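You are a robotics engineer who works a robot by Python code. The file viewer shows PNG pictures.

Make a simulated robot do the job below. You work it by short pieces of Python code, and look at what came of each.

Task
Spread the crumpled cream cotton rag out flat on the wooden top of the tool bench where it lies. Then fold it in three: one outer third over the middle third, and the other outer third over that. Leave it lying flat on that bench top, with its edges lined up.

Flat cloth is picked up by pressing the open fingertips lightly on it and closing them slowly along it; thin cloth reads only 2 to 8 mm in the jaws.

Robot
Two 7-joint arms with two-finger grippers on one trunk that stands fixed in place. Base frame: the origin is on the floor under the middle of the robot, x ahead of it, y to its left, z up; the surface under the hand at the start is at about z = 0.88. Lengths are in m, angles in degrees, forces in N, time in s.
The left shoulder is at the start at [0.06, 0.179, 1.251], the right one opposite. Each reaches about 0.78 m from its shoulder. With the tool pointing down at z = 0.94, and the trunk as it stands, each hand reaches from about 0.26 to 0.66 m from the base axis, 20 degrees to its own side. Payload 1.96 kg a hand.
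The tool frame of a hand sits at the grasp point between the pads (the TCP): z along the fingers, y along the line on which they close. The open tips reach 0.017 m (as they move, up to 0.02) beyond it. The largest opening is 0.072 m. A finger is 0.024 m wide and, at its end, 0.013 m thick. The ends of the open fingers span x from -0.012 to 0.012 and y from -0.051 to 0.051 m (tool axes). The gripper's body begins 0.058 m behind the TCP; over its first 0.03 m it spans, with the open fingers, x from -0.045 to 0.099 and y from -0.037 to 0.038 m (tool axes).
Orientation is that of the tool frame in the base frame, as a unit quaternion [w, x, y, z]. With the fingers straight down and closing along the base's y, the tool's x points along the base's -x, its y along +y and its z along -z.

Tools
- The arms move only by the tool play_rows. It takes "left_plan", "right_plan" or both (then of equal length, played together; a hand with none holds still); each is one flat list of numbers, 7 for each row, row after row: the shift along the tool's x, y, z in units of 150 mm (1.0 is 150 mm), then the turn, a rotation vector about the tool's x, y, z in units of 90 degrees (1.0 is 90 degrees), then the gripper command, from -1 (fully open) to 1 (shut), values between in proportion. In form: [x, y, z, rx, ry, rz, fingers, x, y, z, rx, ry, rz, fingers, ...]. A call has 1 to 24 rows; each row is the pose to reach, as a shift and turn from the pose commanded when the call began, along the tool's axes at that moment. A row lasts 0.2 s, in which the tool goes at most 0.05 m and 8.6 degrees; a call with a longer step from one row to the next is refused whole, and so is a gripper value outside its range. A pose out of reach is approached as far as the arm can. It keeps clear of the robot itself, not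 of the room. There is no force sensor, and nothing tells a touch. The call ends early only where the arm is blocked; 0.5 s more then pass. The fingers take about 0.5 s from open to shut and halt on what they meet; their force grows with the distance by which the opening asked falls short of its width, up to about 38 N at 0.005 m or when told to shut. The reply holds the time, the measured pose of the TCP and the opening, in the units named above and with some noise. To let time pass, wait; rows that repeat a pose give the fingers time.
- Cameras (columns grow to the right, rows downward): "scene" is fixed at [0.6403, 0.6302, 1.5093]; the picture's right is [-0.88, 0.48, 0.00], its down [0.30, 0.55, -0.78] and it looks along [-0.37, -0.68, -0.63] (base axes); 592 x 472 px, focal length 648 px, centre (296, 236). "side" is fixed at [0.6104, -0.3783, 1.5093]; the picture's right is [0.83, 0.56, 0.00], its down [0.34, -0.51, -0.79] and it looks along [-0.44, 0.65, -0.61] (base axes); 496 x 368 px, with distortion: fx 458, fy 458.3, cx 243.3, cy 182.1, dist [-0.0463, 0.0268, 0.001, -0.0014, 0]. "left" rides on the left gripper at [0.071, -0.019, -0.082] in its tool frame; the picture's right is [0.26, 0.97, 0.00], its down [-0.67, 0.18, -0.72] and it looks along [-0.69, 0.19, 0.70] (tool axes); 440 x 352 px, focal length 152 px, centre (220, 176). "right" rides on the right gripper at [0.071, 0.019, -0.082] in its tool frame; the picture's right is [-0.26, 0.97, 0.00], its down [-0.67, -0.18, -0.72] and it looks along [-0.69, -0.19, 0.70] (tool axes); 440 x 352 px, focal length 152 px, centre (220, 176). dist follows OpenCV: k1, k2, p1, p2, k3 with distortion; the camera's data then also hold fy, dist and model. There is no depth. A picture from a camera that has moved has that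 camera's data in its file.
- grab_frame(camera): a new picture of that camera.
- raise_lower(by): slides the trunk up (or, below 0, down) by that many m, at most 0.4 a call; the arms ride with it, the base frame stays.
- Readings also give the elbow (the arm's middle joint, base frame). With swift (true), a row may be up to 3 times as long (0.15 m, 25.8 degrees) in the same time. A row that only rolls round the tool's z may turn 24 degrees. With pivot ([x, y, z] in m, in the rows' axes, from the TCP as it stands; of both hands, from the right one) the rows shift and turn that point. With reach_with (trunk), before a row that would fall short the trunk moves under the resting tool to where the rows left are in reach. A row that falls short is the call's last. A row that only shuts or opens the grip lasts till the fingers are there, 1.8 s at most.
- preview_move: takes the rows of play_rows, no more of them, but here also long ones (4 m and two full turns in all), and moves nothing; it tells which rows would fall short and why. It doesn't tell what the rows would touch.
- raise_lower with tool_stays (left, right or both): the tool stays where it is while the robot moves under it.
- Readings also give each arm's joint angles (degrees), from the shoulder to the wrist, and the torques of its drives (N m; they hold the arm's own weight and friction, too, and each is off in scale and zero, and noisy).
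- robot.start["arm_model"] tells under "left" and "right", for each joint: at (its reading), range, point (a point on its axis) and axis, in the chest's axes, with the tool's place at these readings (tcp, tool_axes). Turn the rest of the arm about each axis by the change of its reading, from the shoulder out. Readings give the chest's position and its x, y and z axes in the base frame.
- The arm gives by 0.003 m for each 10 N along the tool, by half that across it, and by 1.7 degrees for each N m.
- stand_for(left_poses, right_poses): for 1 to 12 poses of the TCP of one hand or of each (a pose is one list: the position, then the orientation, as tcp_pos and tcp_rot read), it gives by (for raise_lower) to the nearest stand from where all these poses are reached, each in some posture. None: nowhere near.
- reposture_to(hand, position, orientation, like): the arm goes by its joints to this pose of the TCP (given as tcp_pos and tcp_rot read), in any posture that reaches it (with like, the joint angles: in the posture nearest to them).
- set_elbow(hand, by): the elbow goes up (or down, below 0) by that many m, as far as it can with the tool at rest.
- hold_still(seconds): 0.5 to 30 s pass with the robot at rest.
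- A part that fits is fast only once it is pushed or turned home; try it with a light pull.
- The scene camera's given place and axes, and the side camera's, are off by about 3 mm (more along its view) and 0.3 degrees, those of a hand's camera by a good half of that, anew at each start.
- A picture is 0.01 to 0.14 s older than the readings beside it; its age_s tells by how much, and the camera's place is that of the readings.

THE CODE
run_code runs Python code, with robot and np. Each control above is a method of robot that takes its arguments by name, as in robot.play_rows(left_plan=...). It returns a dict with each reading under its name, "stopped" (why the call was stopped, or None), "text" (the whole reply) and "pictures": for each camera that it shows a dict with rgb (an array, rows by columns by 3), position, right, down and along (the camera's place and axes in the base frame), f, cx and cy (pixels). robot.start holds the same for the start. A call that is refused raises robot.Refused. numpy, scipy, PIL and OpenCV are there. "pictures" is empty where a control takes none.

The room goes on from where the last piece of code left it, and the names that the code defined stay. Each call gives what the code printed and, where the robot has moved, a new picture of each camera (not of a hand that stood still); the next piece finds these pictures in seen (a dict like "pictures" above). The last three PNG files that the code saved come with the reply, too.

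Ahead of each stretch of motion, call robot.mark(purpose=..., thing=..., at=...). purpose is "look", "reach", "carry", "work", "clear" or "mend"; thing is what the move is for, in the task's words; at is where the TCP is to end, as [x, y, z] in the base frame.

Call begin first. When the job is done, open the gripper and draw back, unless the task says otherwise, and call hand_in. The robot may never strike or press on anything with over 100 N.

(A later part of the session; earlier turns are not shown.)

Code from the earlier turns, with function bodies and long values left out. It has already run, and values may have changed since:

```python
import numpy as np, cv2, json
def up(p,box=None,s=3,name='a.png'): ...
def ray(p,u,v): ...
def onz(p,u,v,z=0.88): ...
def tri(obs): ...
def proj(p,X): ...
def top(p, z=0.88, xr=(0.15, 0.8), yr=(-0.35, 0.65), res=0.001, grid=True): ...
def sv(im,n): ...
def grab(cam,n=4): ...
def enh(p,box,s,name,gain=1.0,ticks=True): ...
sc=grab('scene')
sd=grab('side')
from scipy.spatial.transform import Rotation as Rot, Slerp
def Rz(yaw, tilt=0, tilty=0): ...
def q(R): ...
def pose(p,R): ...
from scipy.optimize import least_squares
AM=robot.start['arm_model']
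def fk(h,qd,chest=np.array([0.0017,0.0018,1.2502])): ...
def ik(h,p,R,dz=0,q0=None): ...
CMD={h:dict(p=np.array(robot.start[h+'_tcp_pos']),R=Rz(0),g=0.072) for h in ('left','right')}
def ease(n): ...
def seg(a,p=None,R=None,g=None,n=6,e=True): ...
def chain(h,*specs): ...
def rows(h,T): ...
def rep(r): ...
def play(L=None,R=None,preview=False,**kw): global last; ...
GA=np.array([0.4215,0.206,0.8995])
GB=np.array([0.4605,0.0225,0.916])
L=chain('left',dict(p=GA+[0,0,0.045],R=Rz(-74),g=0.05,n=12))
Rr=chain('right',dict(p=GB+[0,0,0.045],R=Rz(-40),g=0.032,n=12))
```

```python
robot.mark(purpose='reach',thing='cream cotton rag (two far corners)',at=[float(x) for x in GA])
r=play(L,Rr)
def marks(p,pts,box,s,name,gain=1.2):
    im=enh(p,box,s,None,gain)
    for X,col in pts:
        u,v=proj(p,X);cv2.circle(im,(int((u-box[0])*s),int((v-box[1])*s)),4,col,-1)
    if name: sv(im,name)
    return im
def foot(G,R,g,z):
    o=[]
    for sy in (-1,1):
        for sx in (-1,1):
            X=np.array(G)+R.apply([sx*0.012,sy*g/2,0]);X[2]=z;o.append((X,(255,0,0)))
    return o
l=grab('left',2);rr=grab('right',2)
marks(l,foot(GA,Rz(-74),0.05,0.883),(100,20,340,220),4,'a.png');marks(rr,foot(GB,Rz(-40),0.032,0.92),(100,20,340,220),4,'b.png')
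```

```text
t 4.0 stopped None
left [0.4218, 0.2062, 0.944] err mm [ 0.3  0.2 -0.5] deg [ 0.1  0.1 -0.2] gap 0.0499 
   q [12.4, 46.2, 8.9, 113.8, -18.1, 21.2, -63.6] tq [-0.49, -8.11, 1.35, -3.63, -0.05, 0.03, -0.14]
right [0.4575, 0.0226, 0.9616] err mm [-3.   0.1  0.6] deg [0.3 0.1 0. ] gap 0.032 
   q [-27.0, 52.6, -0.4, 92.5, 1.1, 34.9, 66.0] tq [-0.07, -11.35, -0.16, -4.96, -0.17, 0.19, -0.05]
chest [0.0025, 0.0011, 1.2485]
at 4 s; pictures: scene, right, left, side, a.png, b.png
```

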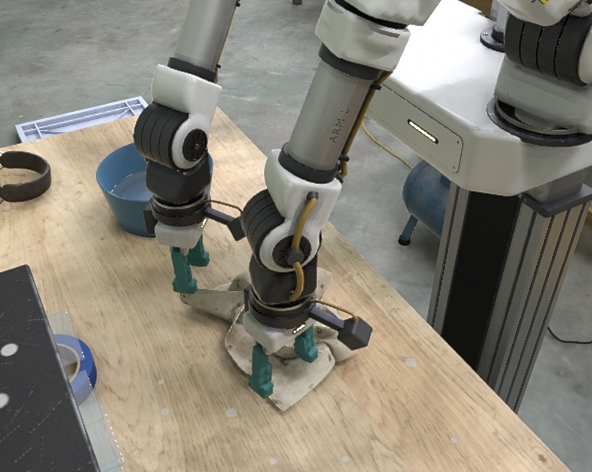

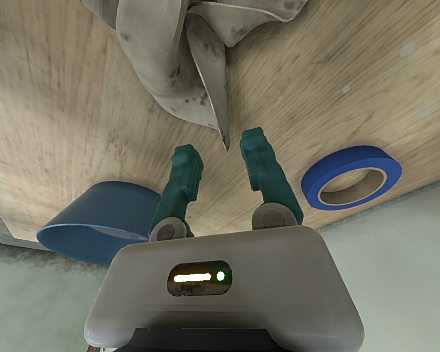

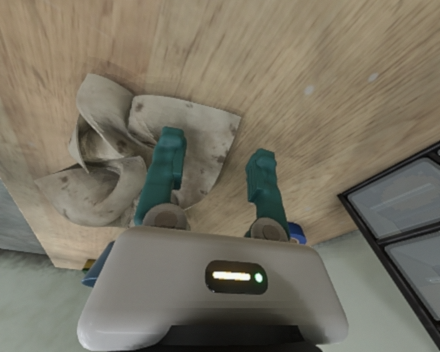

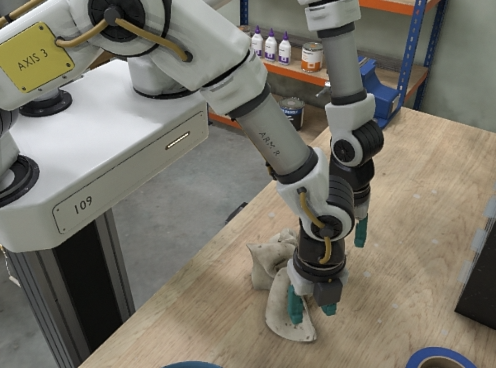

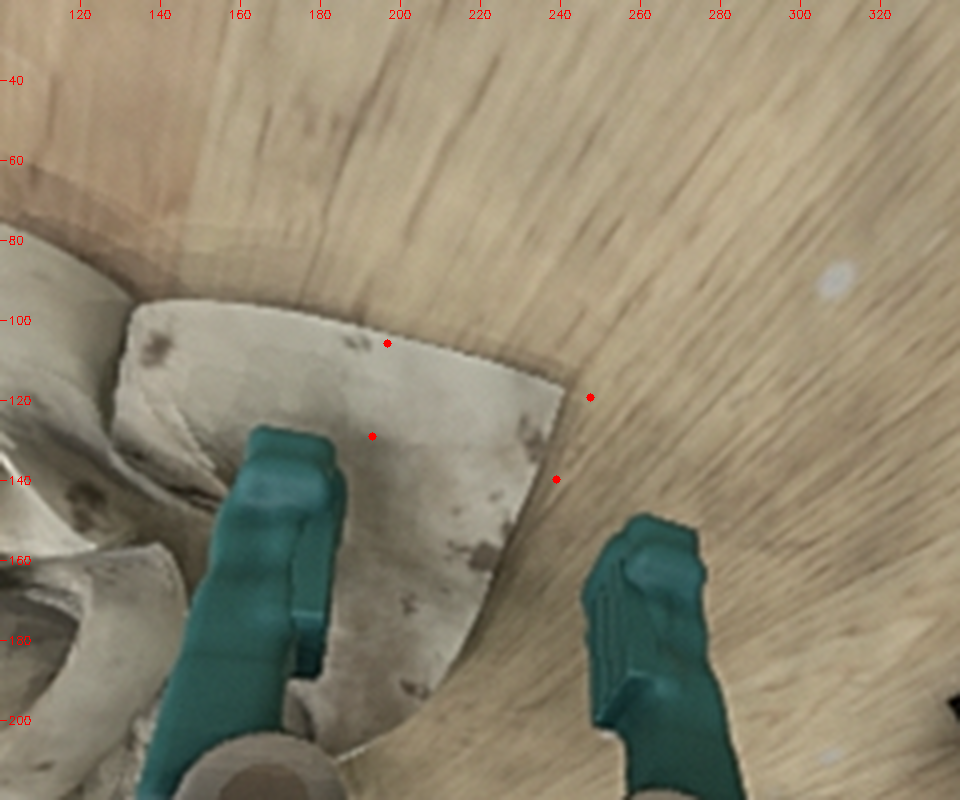

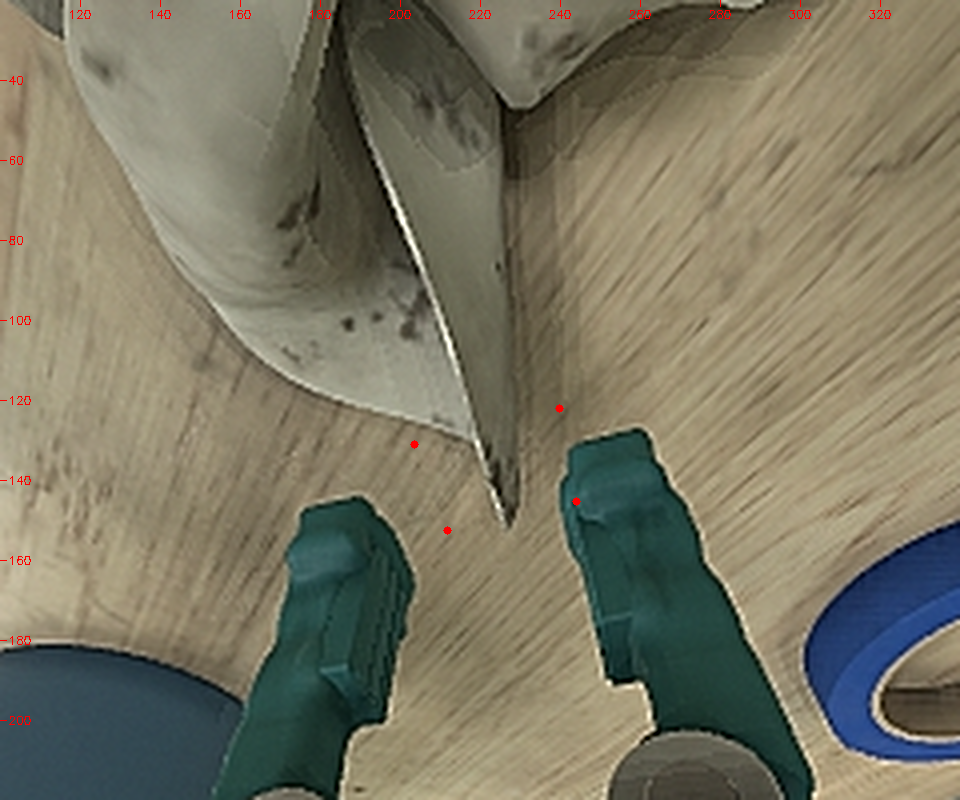

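```python
r=robot.grab_frame(camera='left');print([k for k in r.keys()]);print(r['text'])
for h in ('left','right'):
    ps=[]
    for i in range(6):
        p=robot.grab_frame(camera=h)['pictures'][h];ps.append(p['position'])
    print(h,np.array(ps))
    off=[0.071,-0.019 if h=='left' else 0.019,-0.082]
    print(np.mean(ps,0)-CMD[h]['R'].apply(off),CMD[h]['p'])
    print(fk(h,last[h+'_joint angles'],np.array(last['chest position']))[0])
```

```text
['stopped', 'text', 'taken', 'pictures']
taken
left [[0.3841 0.2686 1.0265]
 [0.3841 0.2686 1.0265]
 [0.3841 0.2686 1.0265]
 [0.3841 0.2686 1.0265]
 [0.3841 0.2686 1.0265]
 [0.3841 0.2686 1.0265]]
[0.42193422 0.20558753 0.9445    ] [0.4215 0.206  0.9445]
[0.41967387 0.20482268 0.94408413]
right [[0.4143 0.0817 1.042 ]
 [0.4143 0.0817 1.042 ]
 [0.4143 0.0817 1.042 ]
 [0.4143 0.0817 1.042 ]
 [0.4143 0.0817 1.042 ]
 [0.4143 0.0817 1.042 ]]
[0.45647619 0.02150724 0.96      ] [0.4605 0.0225 0.961 ]
[0.45634178 0.02175285 0.96114995]
at 4 s; pictures: none, as the robot has not moved
```

```python
CMD['right']['p']=np.array([0.4572,0.022,0.961])
GA=np.array([0.4215,0.203,0.8995]);GB=np.array([0.459,0.0235,0.915])
robot.mark(purpose='reach',thing='cream cotton rag (two far corners)',at=[float(x) for x in GA])
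L=chain('left',dict(p=GA,n=5),dict(n=1),dict(g=0.0,n=9,e=False))
Rr=chain('right',dict(p=GB,n=5),dict(n=1),dict(g=0.0,n=9,e=False))
r=play(L,Rr)
l=grab('left',2);rr=grab('right',2);sc=grab('scene',2)
enh(l,(120,40,320,220),5,'a.png',1.3);enh(rr,(120,40,320,220),5,'b.png',1.3);enh(sc,(160,250,370,430),5,'c.png',1.2);
```

```text
t 14.8 stopped None
left [0.421, 0.2036, 0.8986] err mm [-0.5  0.6 -0.9] deg [-0.1  0.1 -0.1] gap 0.0016 
   q [10.1, 54.7, 6.7, 109.5, -19.2, 16.9, -61.9] tq [-0.6, -7.91, 1.11, -2.62, -0.02, 0.05, -0.14]
right [0.4591, 0.0223, 0.9142] err mm [ 0.1 -1.2 -0.8] deg [-0.1  0.1  0. ] gap 0.0015 
   q [-27.6, 60.7, -0.9, 87.8, 1.2, 31.6, 66.3] tq [0.3, -11.56, -0.19, -4.67, -0.19, 0.22, -0.12]
chest [0.0026, 0.0011, 1.2485]
at 18 s; pictures: scene, right, left, side, a.png, b.png, c.png
```

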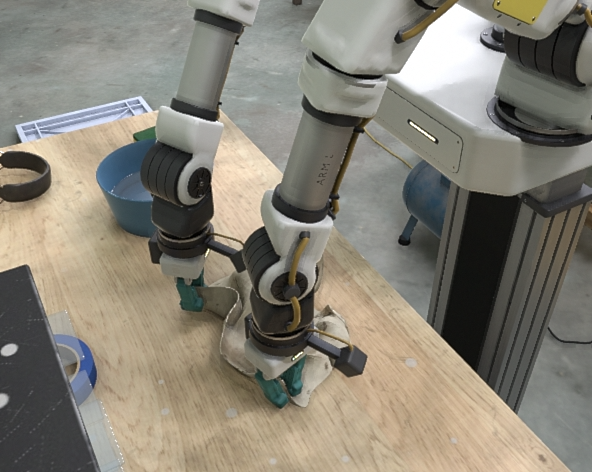

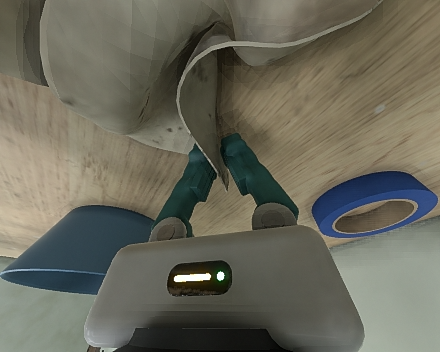

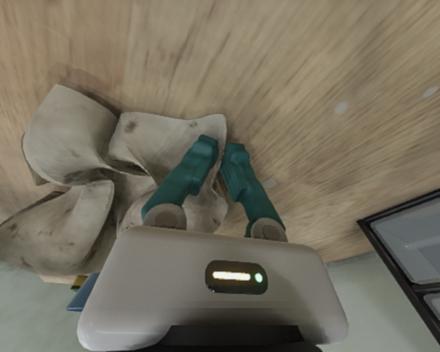

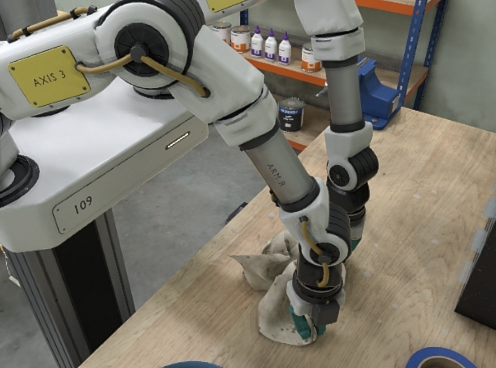

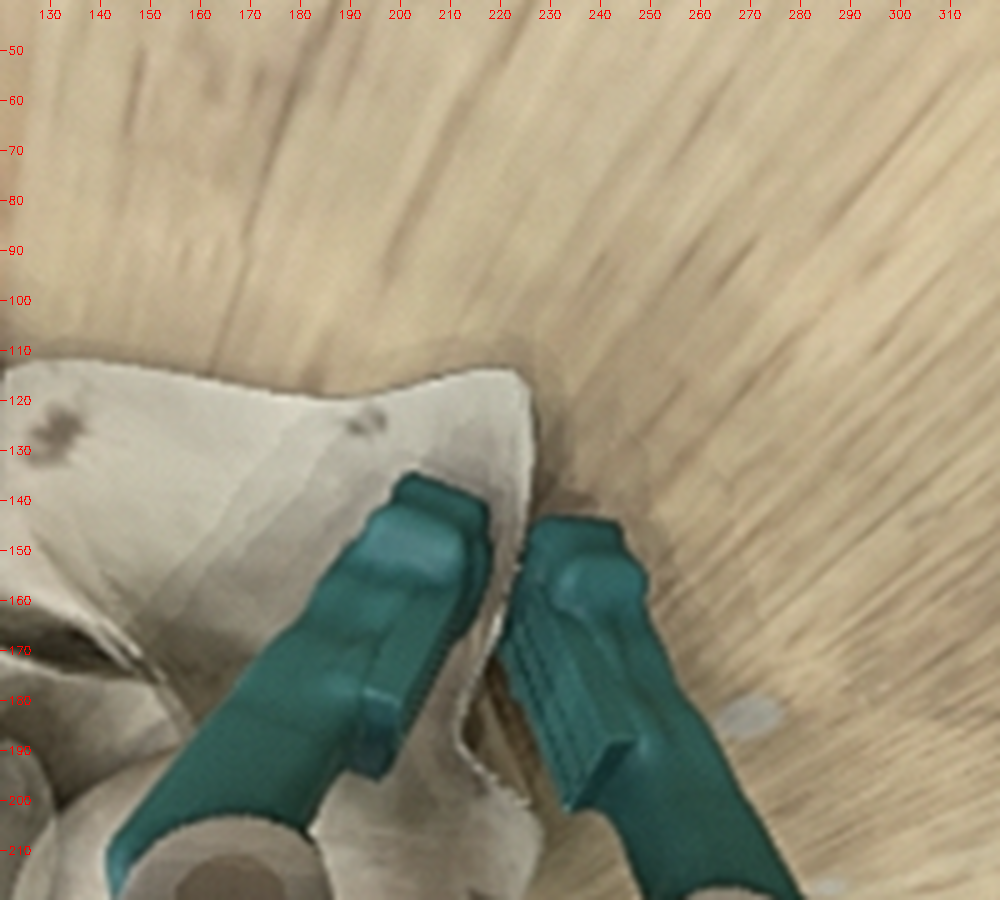

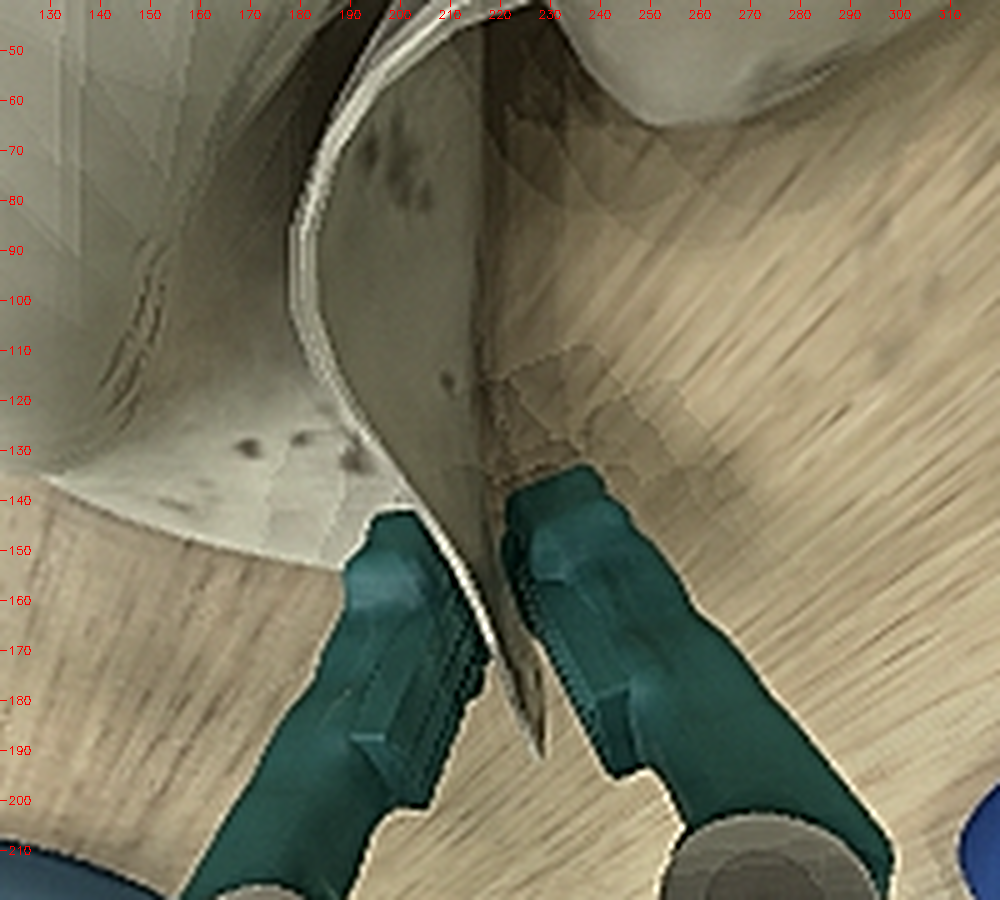

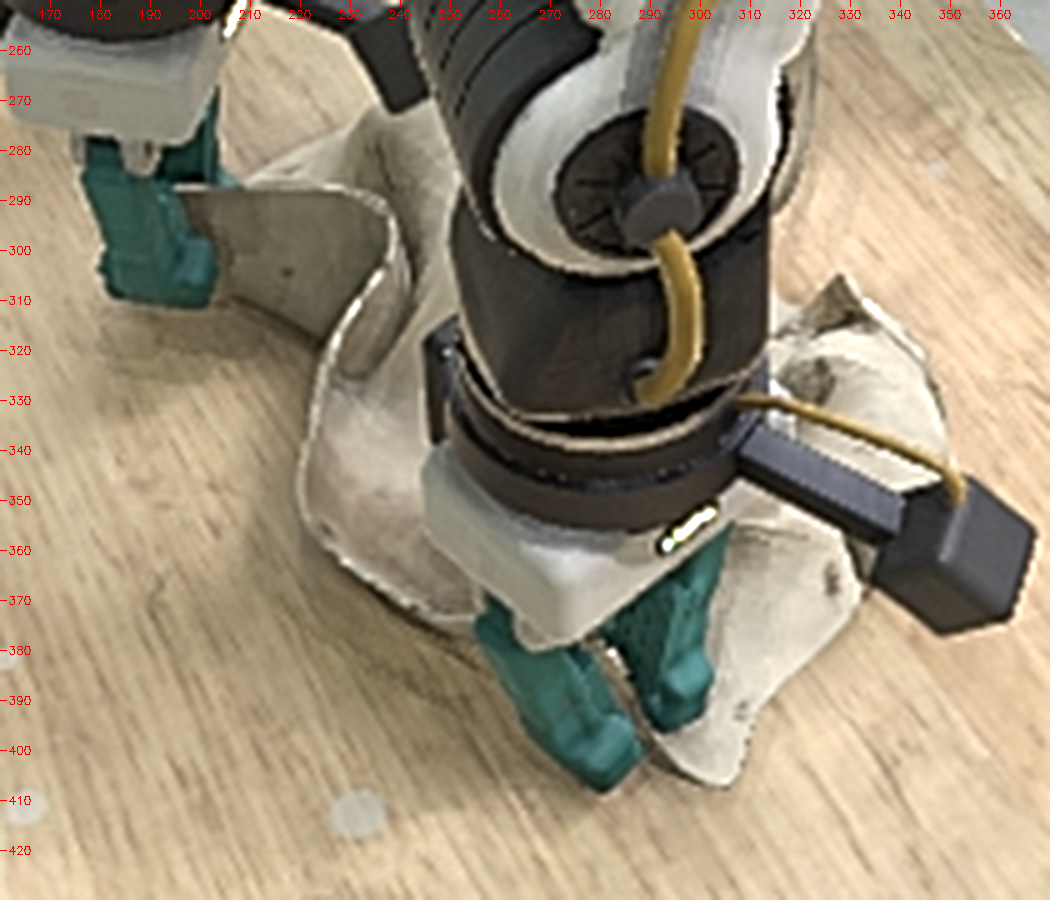

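```python
robot.mark(purpose='work',thing='cream cotton rag (lift to spread)',at=[0.42,0.225,0.99])
L=chain('left',dict(p=[0.42,0.225,0.99],R=Rz(-82),n=8))
Rr=chain('right',dict(p=[0.445,0.02,0.995],R=Rz(-65),n=8))
r=play(L,Rr)
l=grab('left',2);rr=grab('right',2);sc=grab('scene',2)
enh(l,(120,40,320,220),5,'a.png',1.3);enh(rr,(120,40,320,220),5,'b.png',1.3);enh(sc,(150,200,390,430),4,'c.png',1.2);
```

```text
t 22.1 stopped None
left [0.4182, 0.2237, 0.9894] err mm [-1.8 -1.3 -0.6] deg [-0.   0.3  0.3] gap 0.0016 
   q [20.2, 38.2, 14.4, 116.6, -19.6, 27.6, -73.1] tq [-0.33, -7.6, 1.38, -3.96, -0.04, 0.02, -0.16]
right [0.446, 0.0194, 0.9949] err mm [ 1.  -0.6 -0.1] deg [-0.1  0.1  0.1] gap 0.0015 
   q [-32.9, 45.7, -7.1, 97.9, 8.5, 36.8, 86.0] tq [-0.03, -11.23, -0.76, -4.45, -0.2, 0.24, -0.05]
chest [0.0025, 0.0012, 1.2484]
at 26 s; pictures: scene, right, left, side, a.png, b.png, c.png
```

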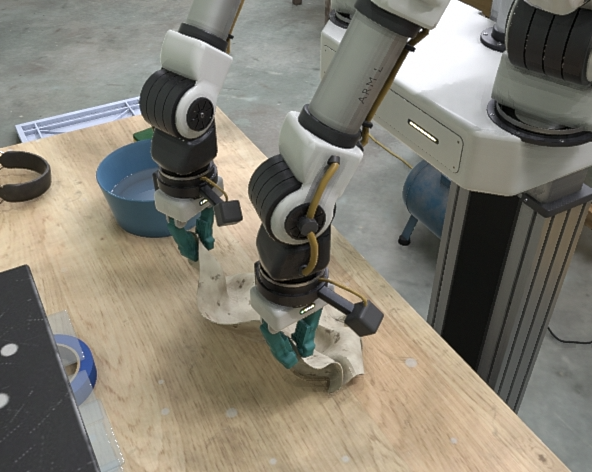

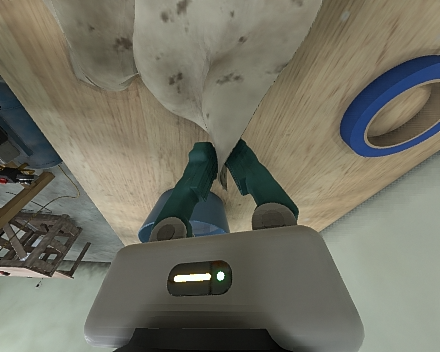

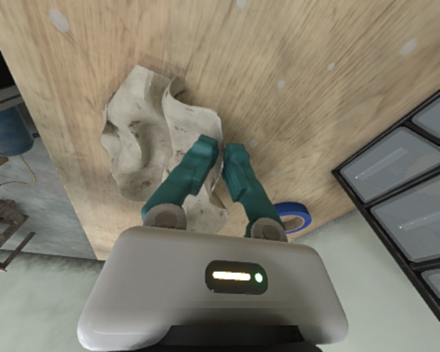

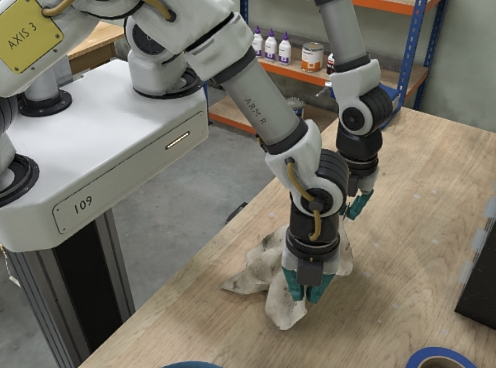

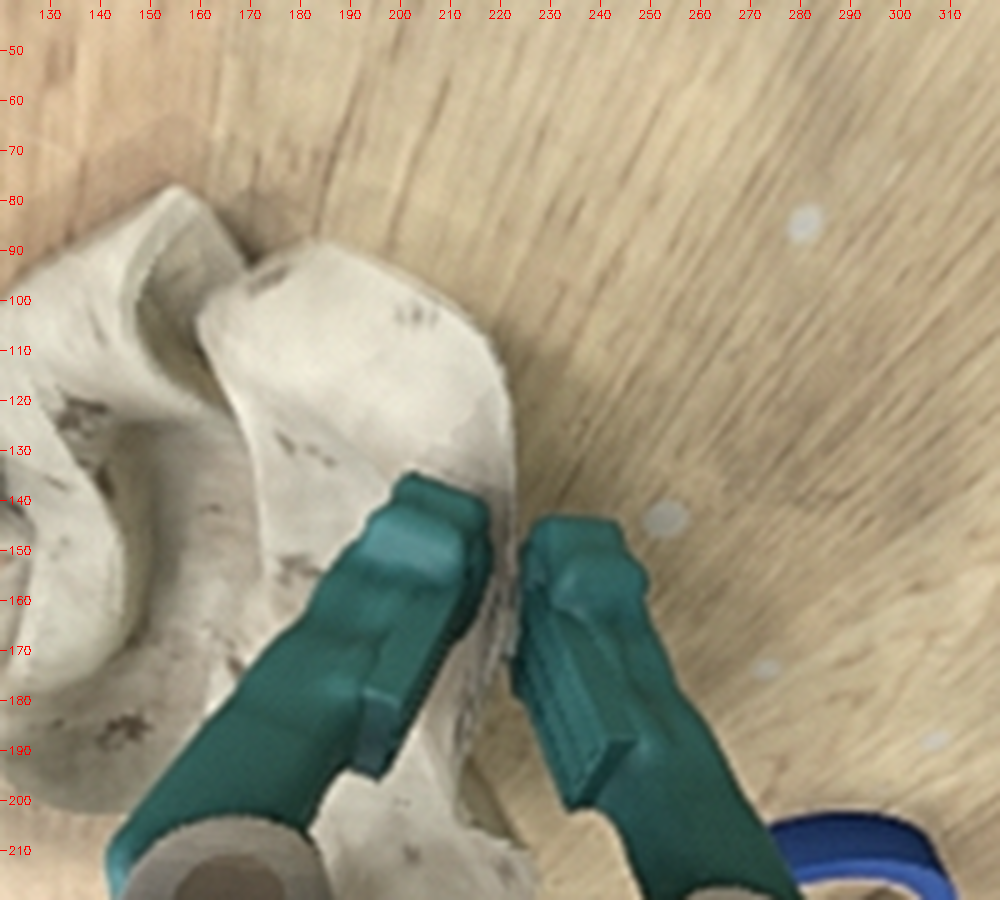

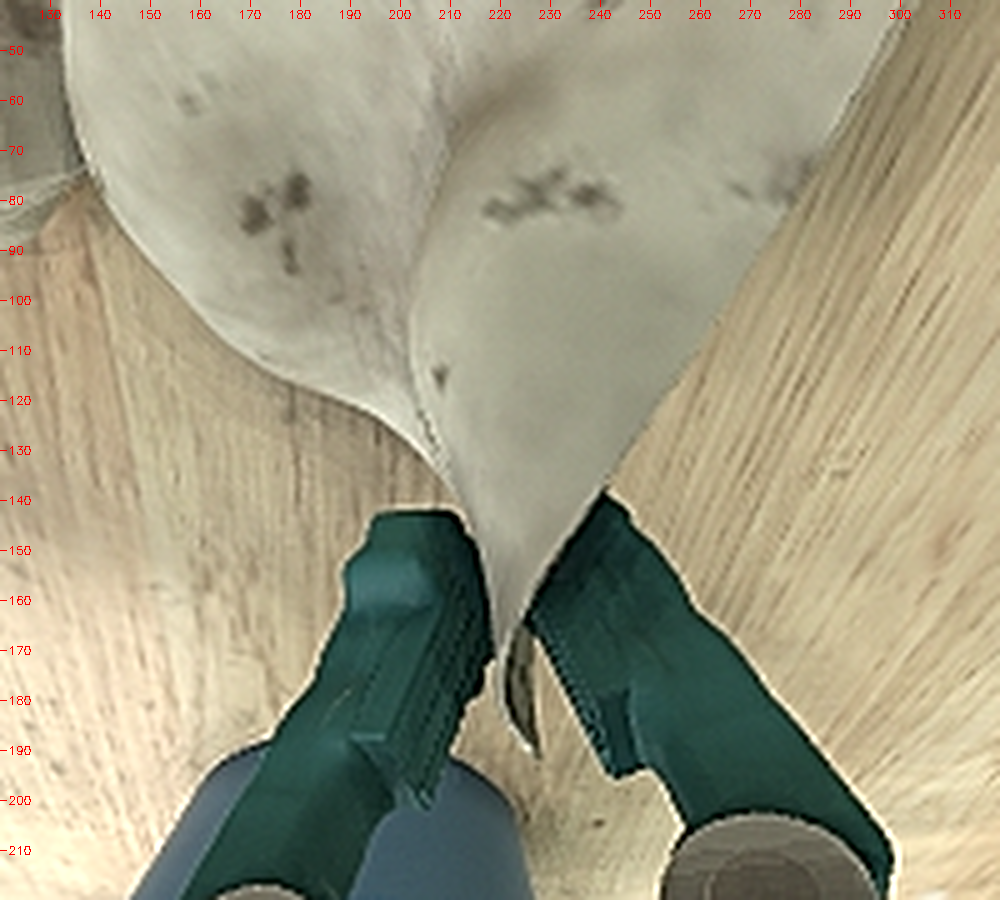

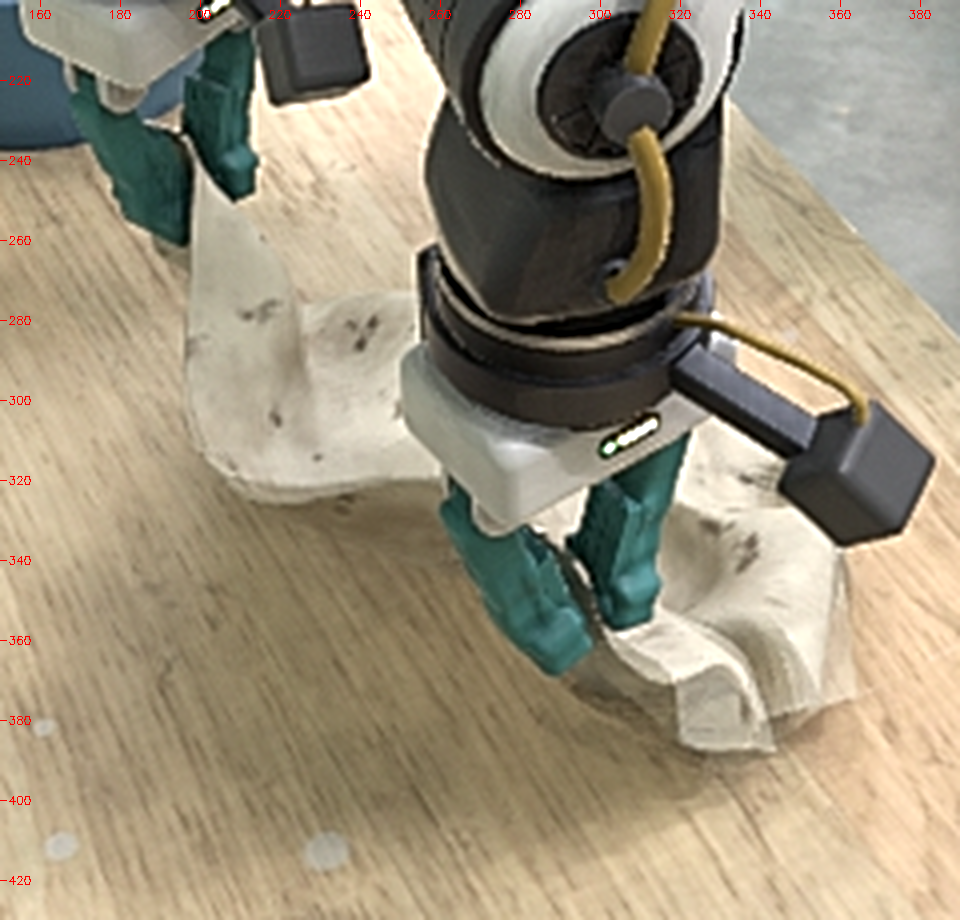

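```python
L=chain('left',dict(p=[0.36,0.245,1.2],R=Rz(-90,10),n=14))
Rr=chain('right',dict(p=[0.36,0.003,1.2],R=Rz(-90,10),n=14))
r=play(L,Rr,preview=True)
if 'every row' in r['text']:
    robot.mark(purpose='work',thing='cream cotton rag (lift to spread)',at=[0.36,0.245,1.2])
    r=play(L,Rr)
    sc=grab('scene',1);sd=grab('side',1)
    enh(sc,(150,50,470,430),3,'a.png',1.2);enh(sd,(150,60,420,360),3,'b.png',1.3);
```

```text
every row is in reach
t 32.7 stopped None
left [0.3583, 0.2429, 1.1986] err mm [-1.7 -2.1 -1.4] deg [-0.2  0.3 -0.1] gap 0.0016 
   q [37.9, -10.3, 22.6, 131.5, 8.9, 49.0, -110.7] tq [-0.61, -3.37, 0.26, -7.24, 0.01, -0.2, -0.24]
right [0.3603, 0.0035, 1.2003] err mm [0.3 0.5 0.3] deg [ 0.2 -0.2  0.1] gap 0.0015 
   q [-51.4, 0.5, -17.4, 121.0, -7.1, 50.2, 128.0] tq [0.1, -6.1, -0.18, -6.07, -0.3, -0.22, -0.07]
chest [0.0008, 0.0009, 1.2505]
at 34 s; pictures: scene, right, left, side, a.png, b.png
```

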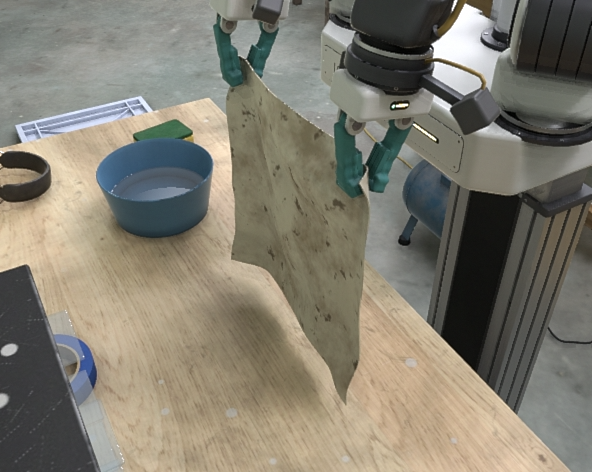

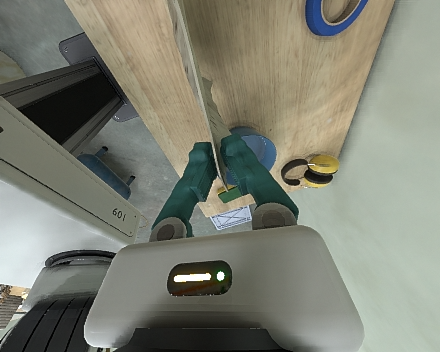

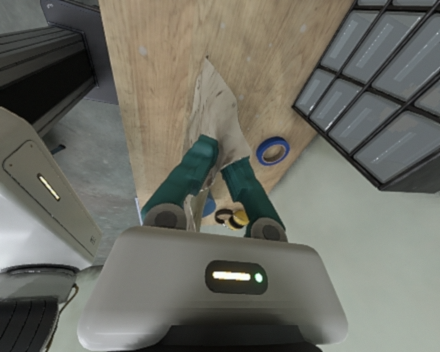

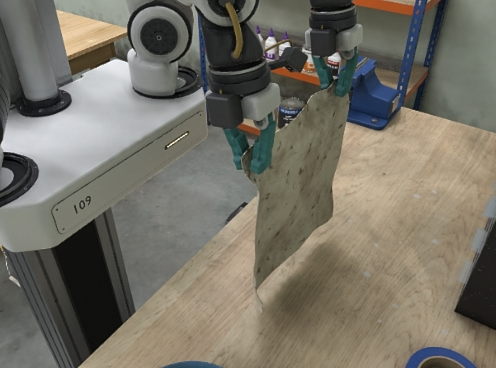

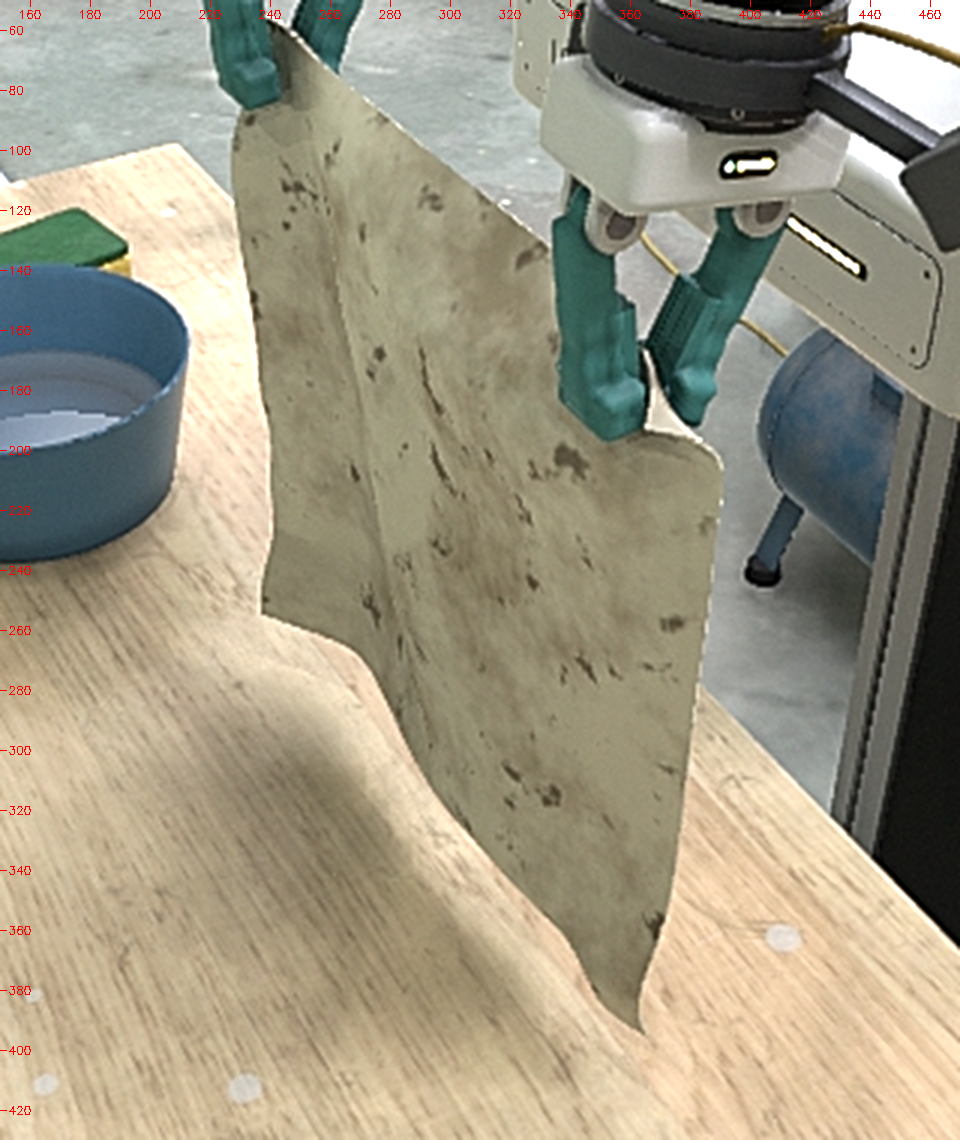

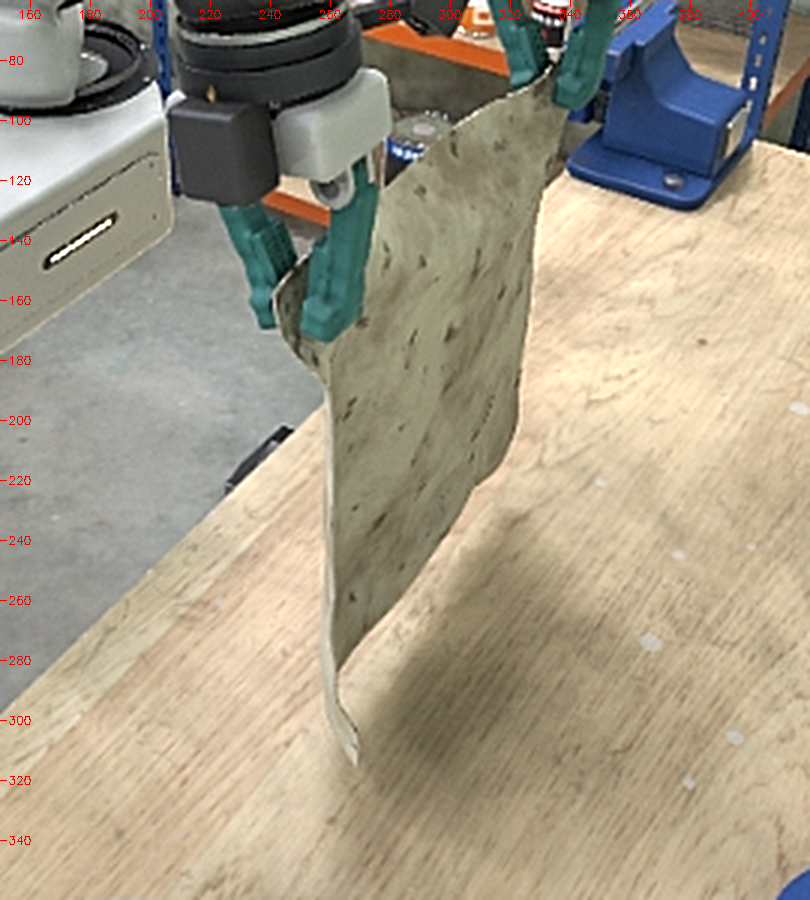

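```python
sc=grab('scene',1);sd=grab('side',1);l=grab('left',1)
enh(sc,(200,30,420,430),3,'a.png',1.2);enh(sd,(200,60,380,340),4,'b.png',1.3);enh(l,(140,30,300,240),5,'c.png',1.3);
```

```text
at 38 s; pictures: a.png, b.png, c.png
```

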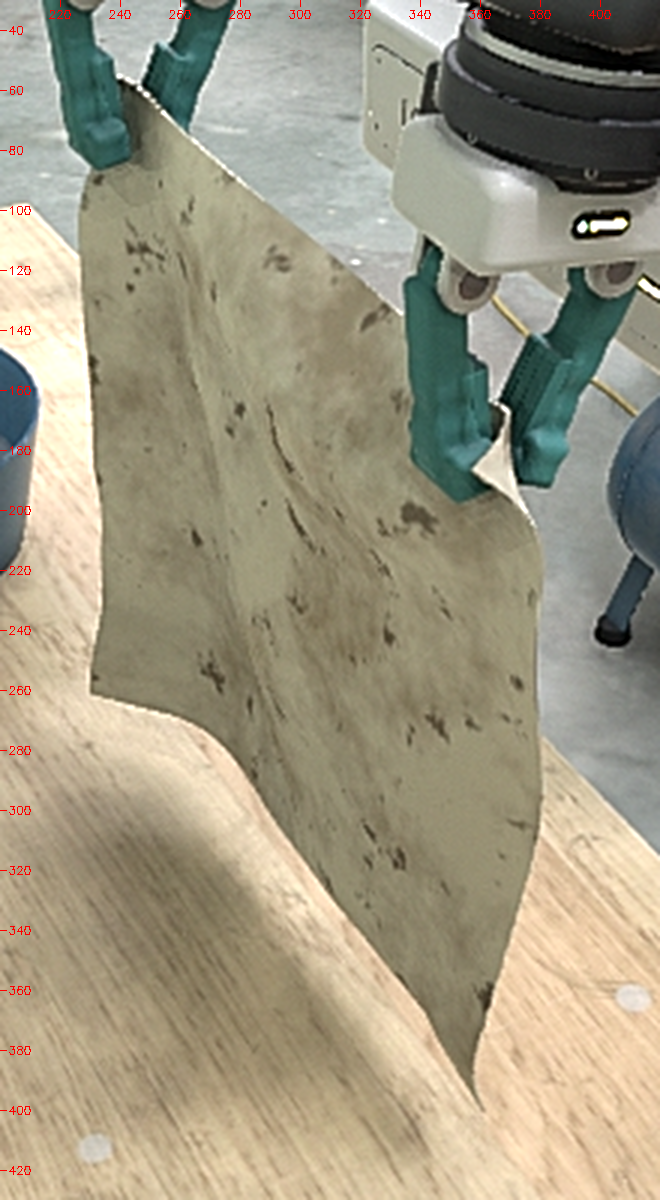

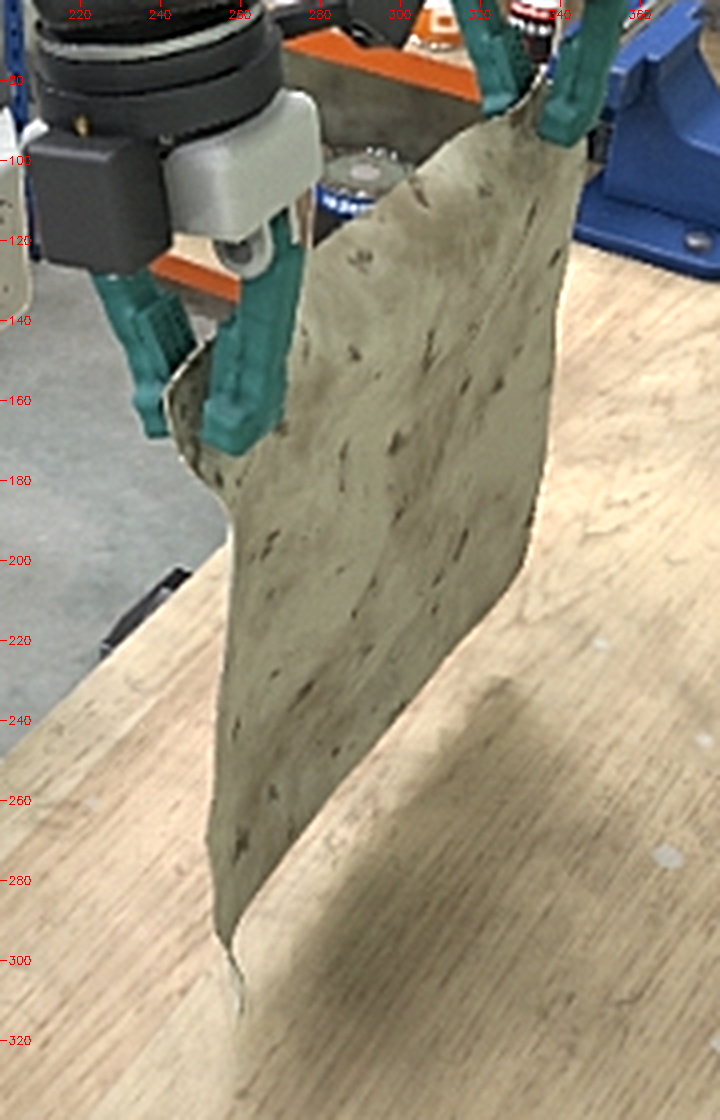

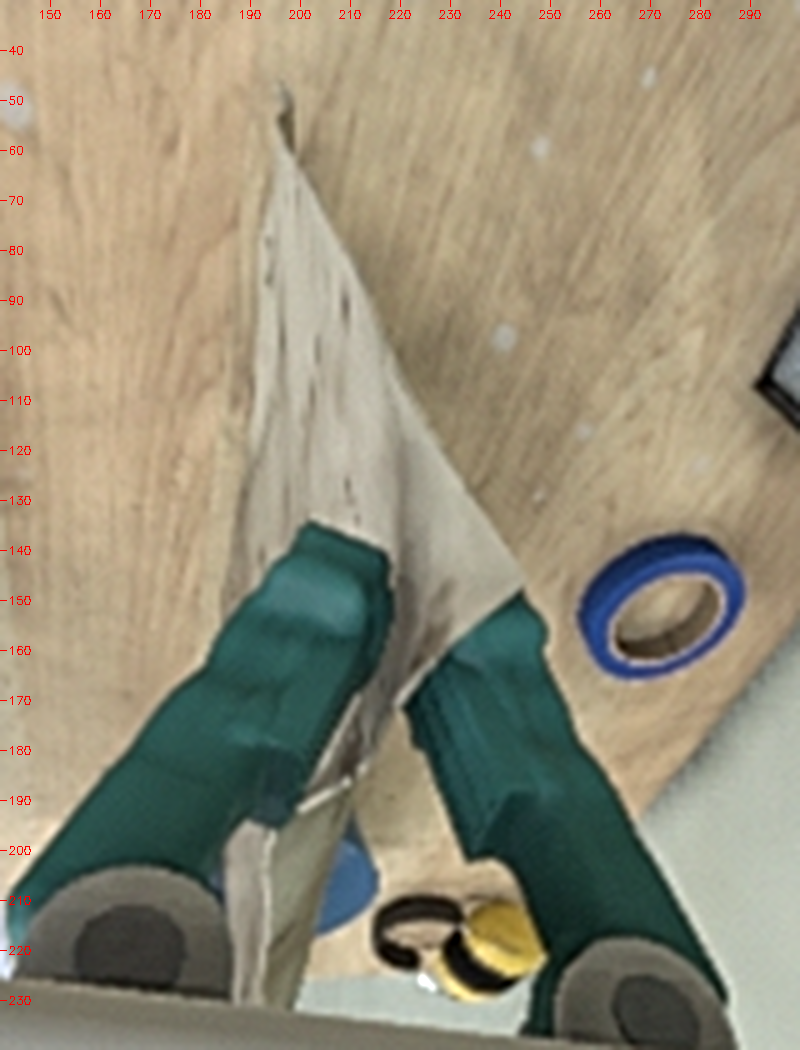

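```python
print('C bottom right',tri([(sc,230,261),(sd,260.5,314)]))
print('D bottom left',tri([(sc,361,400),(l,196,46)]))
print('A top',tri([(sc,357.5,187),(l,244.5,148)]))
print('B top',tri([(sc,235,62),(sd,241,160)]))
def onx(p,u,v,x):
    o,d=ray(p,u,v); return (o+d*(x-o[0])/d[0]).round(3)
for u,v in [(226,100),(230,261),(381,215),(380,290),(361,400),(300,310),(270,270),(245,58),(300,108),(333,135)]: print(u,v,onx(sc,u,v,0.36))
```

```text
C bottom right (array([ 0.3926, -0.0066,  0.9192]), [0.0026, 0.0026])
D bottom left (array([0.3573, 0.2687, 0.9047]), [0.0008, 0.0008])
A top (array([0.3752, 0.2564, 1.1947]), [0.0004, 0.0004])
B top (array([ 0.3631, -0.0161,  1.2007]), [0.0024, 0.0024])
226 100 [ 0.36  -0.064  1.129]
230 261 [ 0.36  -0.098  0.834]
381 215 [0.36  0.273 1.17 ]
380 290 [0.36  0.283 1.089]
361 400 [0.36  0.271 0.909]
300 310 [0.36  0.13  0.927]
270 270 [0.36  0.047 0.929]
245 58 [3.60e-01 1.00e-03 1.21e+00]
300 108 [0.36  0.128 1.206]
333 135 [0.36  0.19  1.208]
at 38 s; pictures: none, as the robot has not moved
```

```python
for z in (1.05,1.1,1.15,1.2): print(z,onz(sc,27,265,z).round(3))
def lay(h,y):
    return chain(h,dict(p=[0.575,y,1.182],R=Rz(-90,28),n=9),dict(p=[0.30,y,0.925],R=Rz(-90,10),n=12),dict(p=[0.268,y,0.906],R=Rz(-90,8),n=3,e=False))
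def smooth(h,T,k=1):
    a=[CMD[h]]+T
    for _ in range(k):
        ps=[w['p'] for w in a]
        for i in range(1,len(a)-1): a[i]=dict(a[i],p=0.25*ps[i-1]+0.5*ps[i]+0.25*ps[i+1])
    return a[1:]
L=smooth('left',lay('left',0.245));Rr=smooth('right',lay('right',0.003))
print(np.array([w['p'] for w in L]).round(3)[:,[0,2]].tolist())
r=play(L,Rr,preview=True)
```

```text
1.05 [0.642 0.037 1.05 ]
1.1 [0.642 0.101 1.1  ]
1.15 [0.642 0.166 1.15 ]
1.2 [0.642 0.231 1.2  ]
[[0.377, 1.199], [0.399, 1.197], [0.424, 1.195], [0.453, 1.192], [0.482, 1.19], [0.511, 1.187], [0.536, 1.185], [0.558, 1.183], [0.568, 1.179], [0.56, 1.168], [0.541, 1.15], [0.518, 1.129], [0.493, 1.105], [0.466, 1.08], [0.438, 1.054], [0.409, 1.027], [0.382, 1.002], [0.357, 0.978], [0.334, 0.957], [0.315, 0.939], [0.301, 0.927], [0.289, 0.919], [0.279, 0.912], [0.268, 0.906]]
every row is in reach
at 42 s; pictures: scene, side
```

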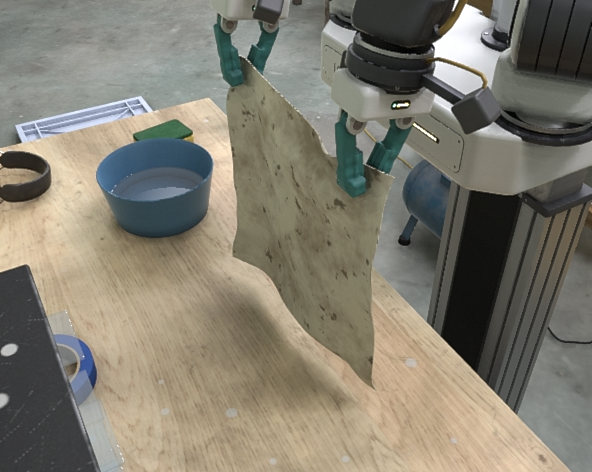

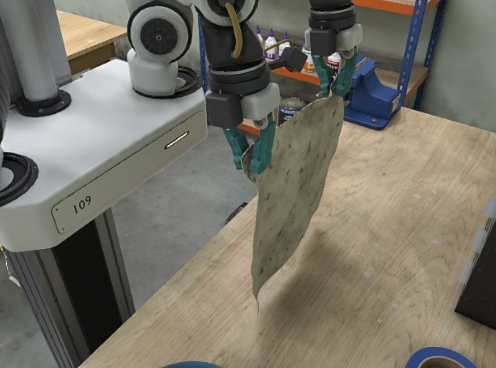

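```python
robot.mark(purpose='work',thing='cream cotton rag (lay out flat)',at=[0.268,0.245,0.906])
r=play(L,Rr)
sc=grab('scene',1);sd=grab('side',1);l=grab('left',1);rr=grab('right',1)
sv(np.hstack([top(sc,0.882,(0.18,0.65),(-0.1,0.36),0.0008),top(sd,0.882,(0.18,0.65),(-0.1,0.36),0.0008)]),'a.png')
enh(l,(120,40,320,220),4,'b.png',1.3);enh(rr,(120,40,320,220),4,'c.png',1.3);
```

```text
t 48.0 stopped None
left [0.267, 0.2449, 0.9054] err mm [-1.  -0.1 -0.6] deg [ 0.2  0.1 -0.1] gap 0.0016 
   q [13.1, 48.3, -5.0, 144.2, -16.0, -20.9, -90.9] tq [-0.86, -6.07, 0.29, 0.3, -0.01, -0.05, -0.15]
right [0.2692, 0.003, 0.9087] err mm [1.2 0.  2.7] deg [-0.1 -0.4 -0.2] gap 0.0021 
   q [-53.1, 47.8, -7.1, 132.8, 10.5, -6.0, 128.3] tq [0.06, -7.35, -0.14, -1.27, -0.24, 0.48, -0.08]
chest [0.0012, 0.0013, 1.2506]
at 50 s; pictures: scene, right, left, side, a.png, b.png, c.png
```

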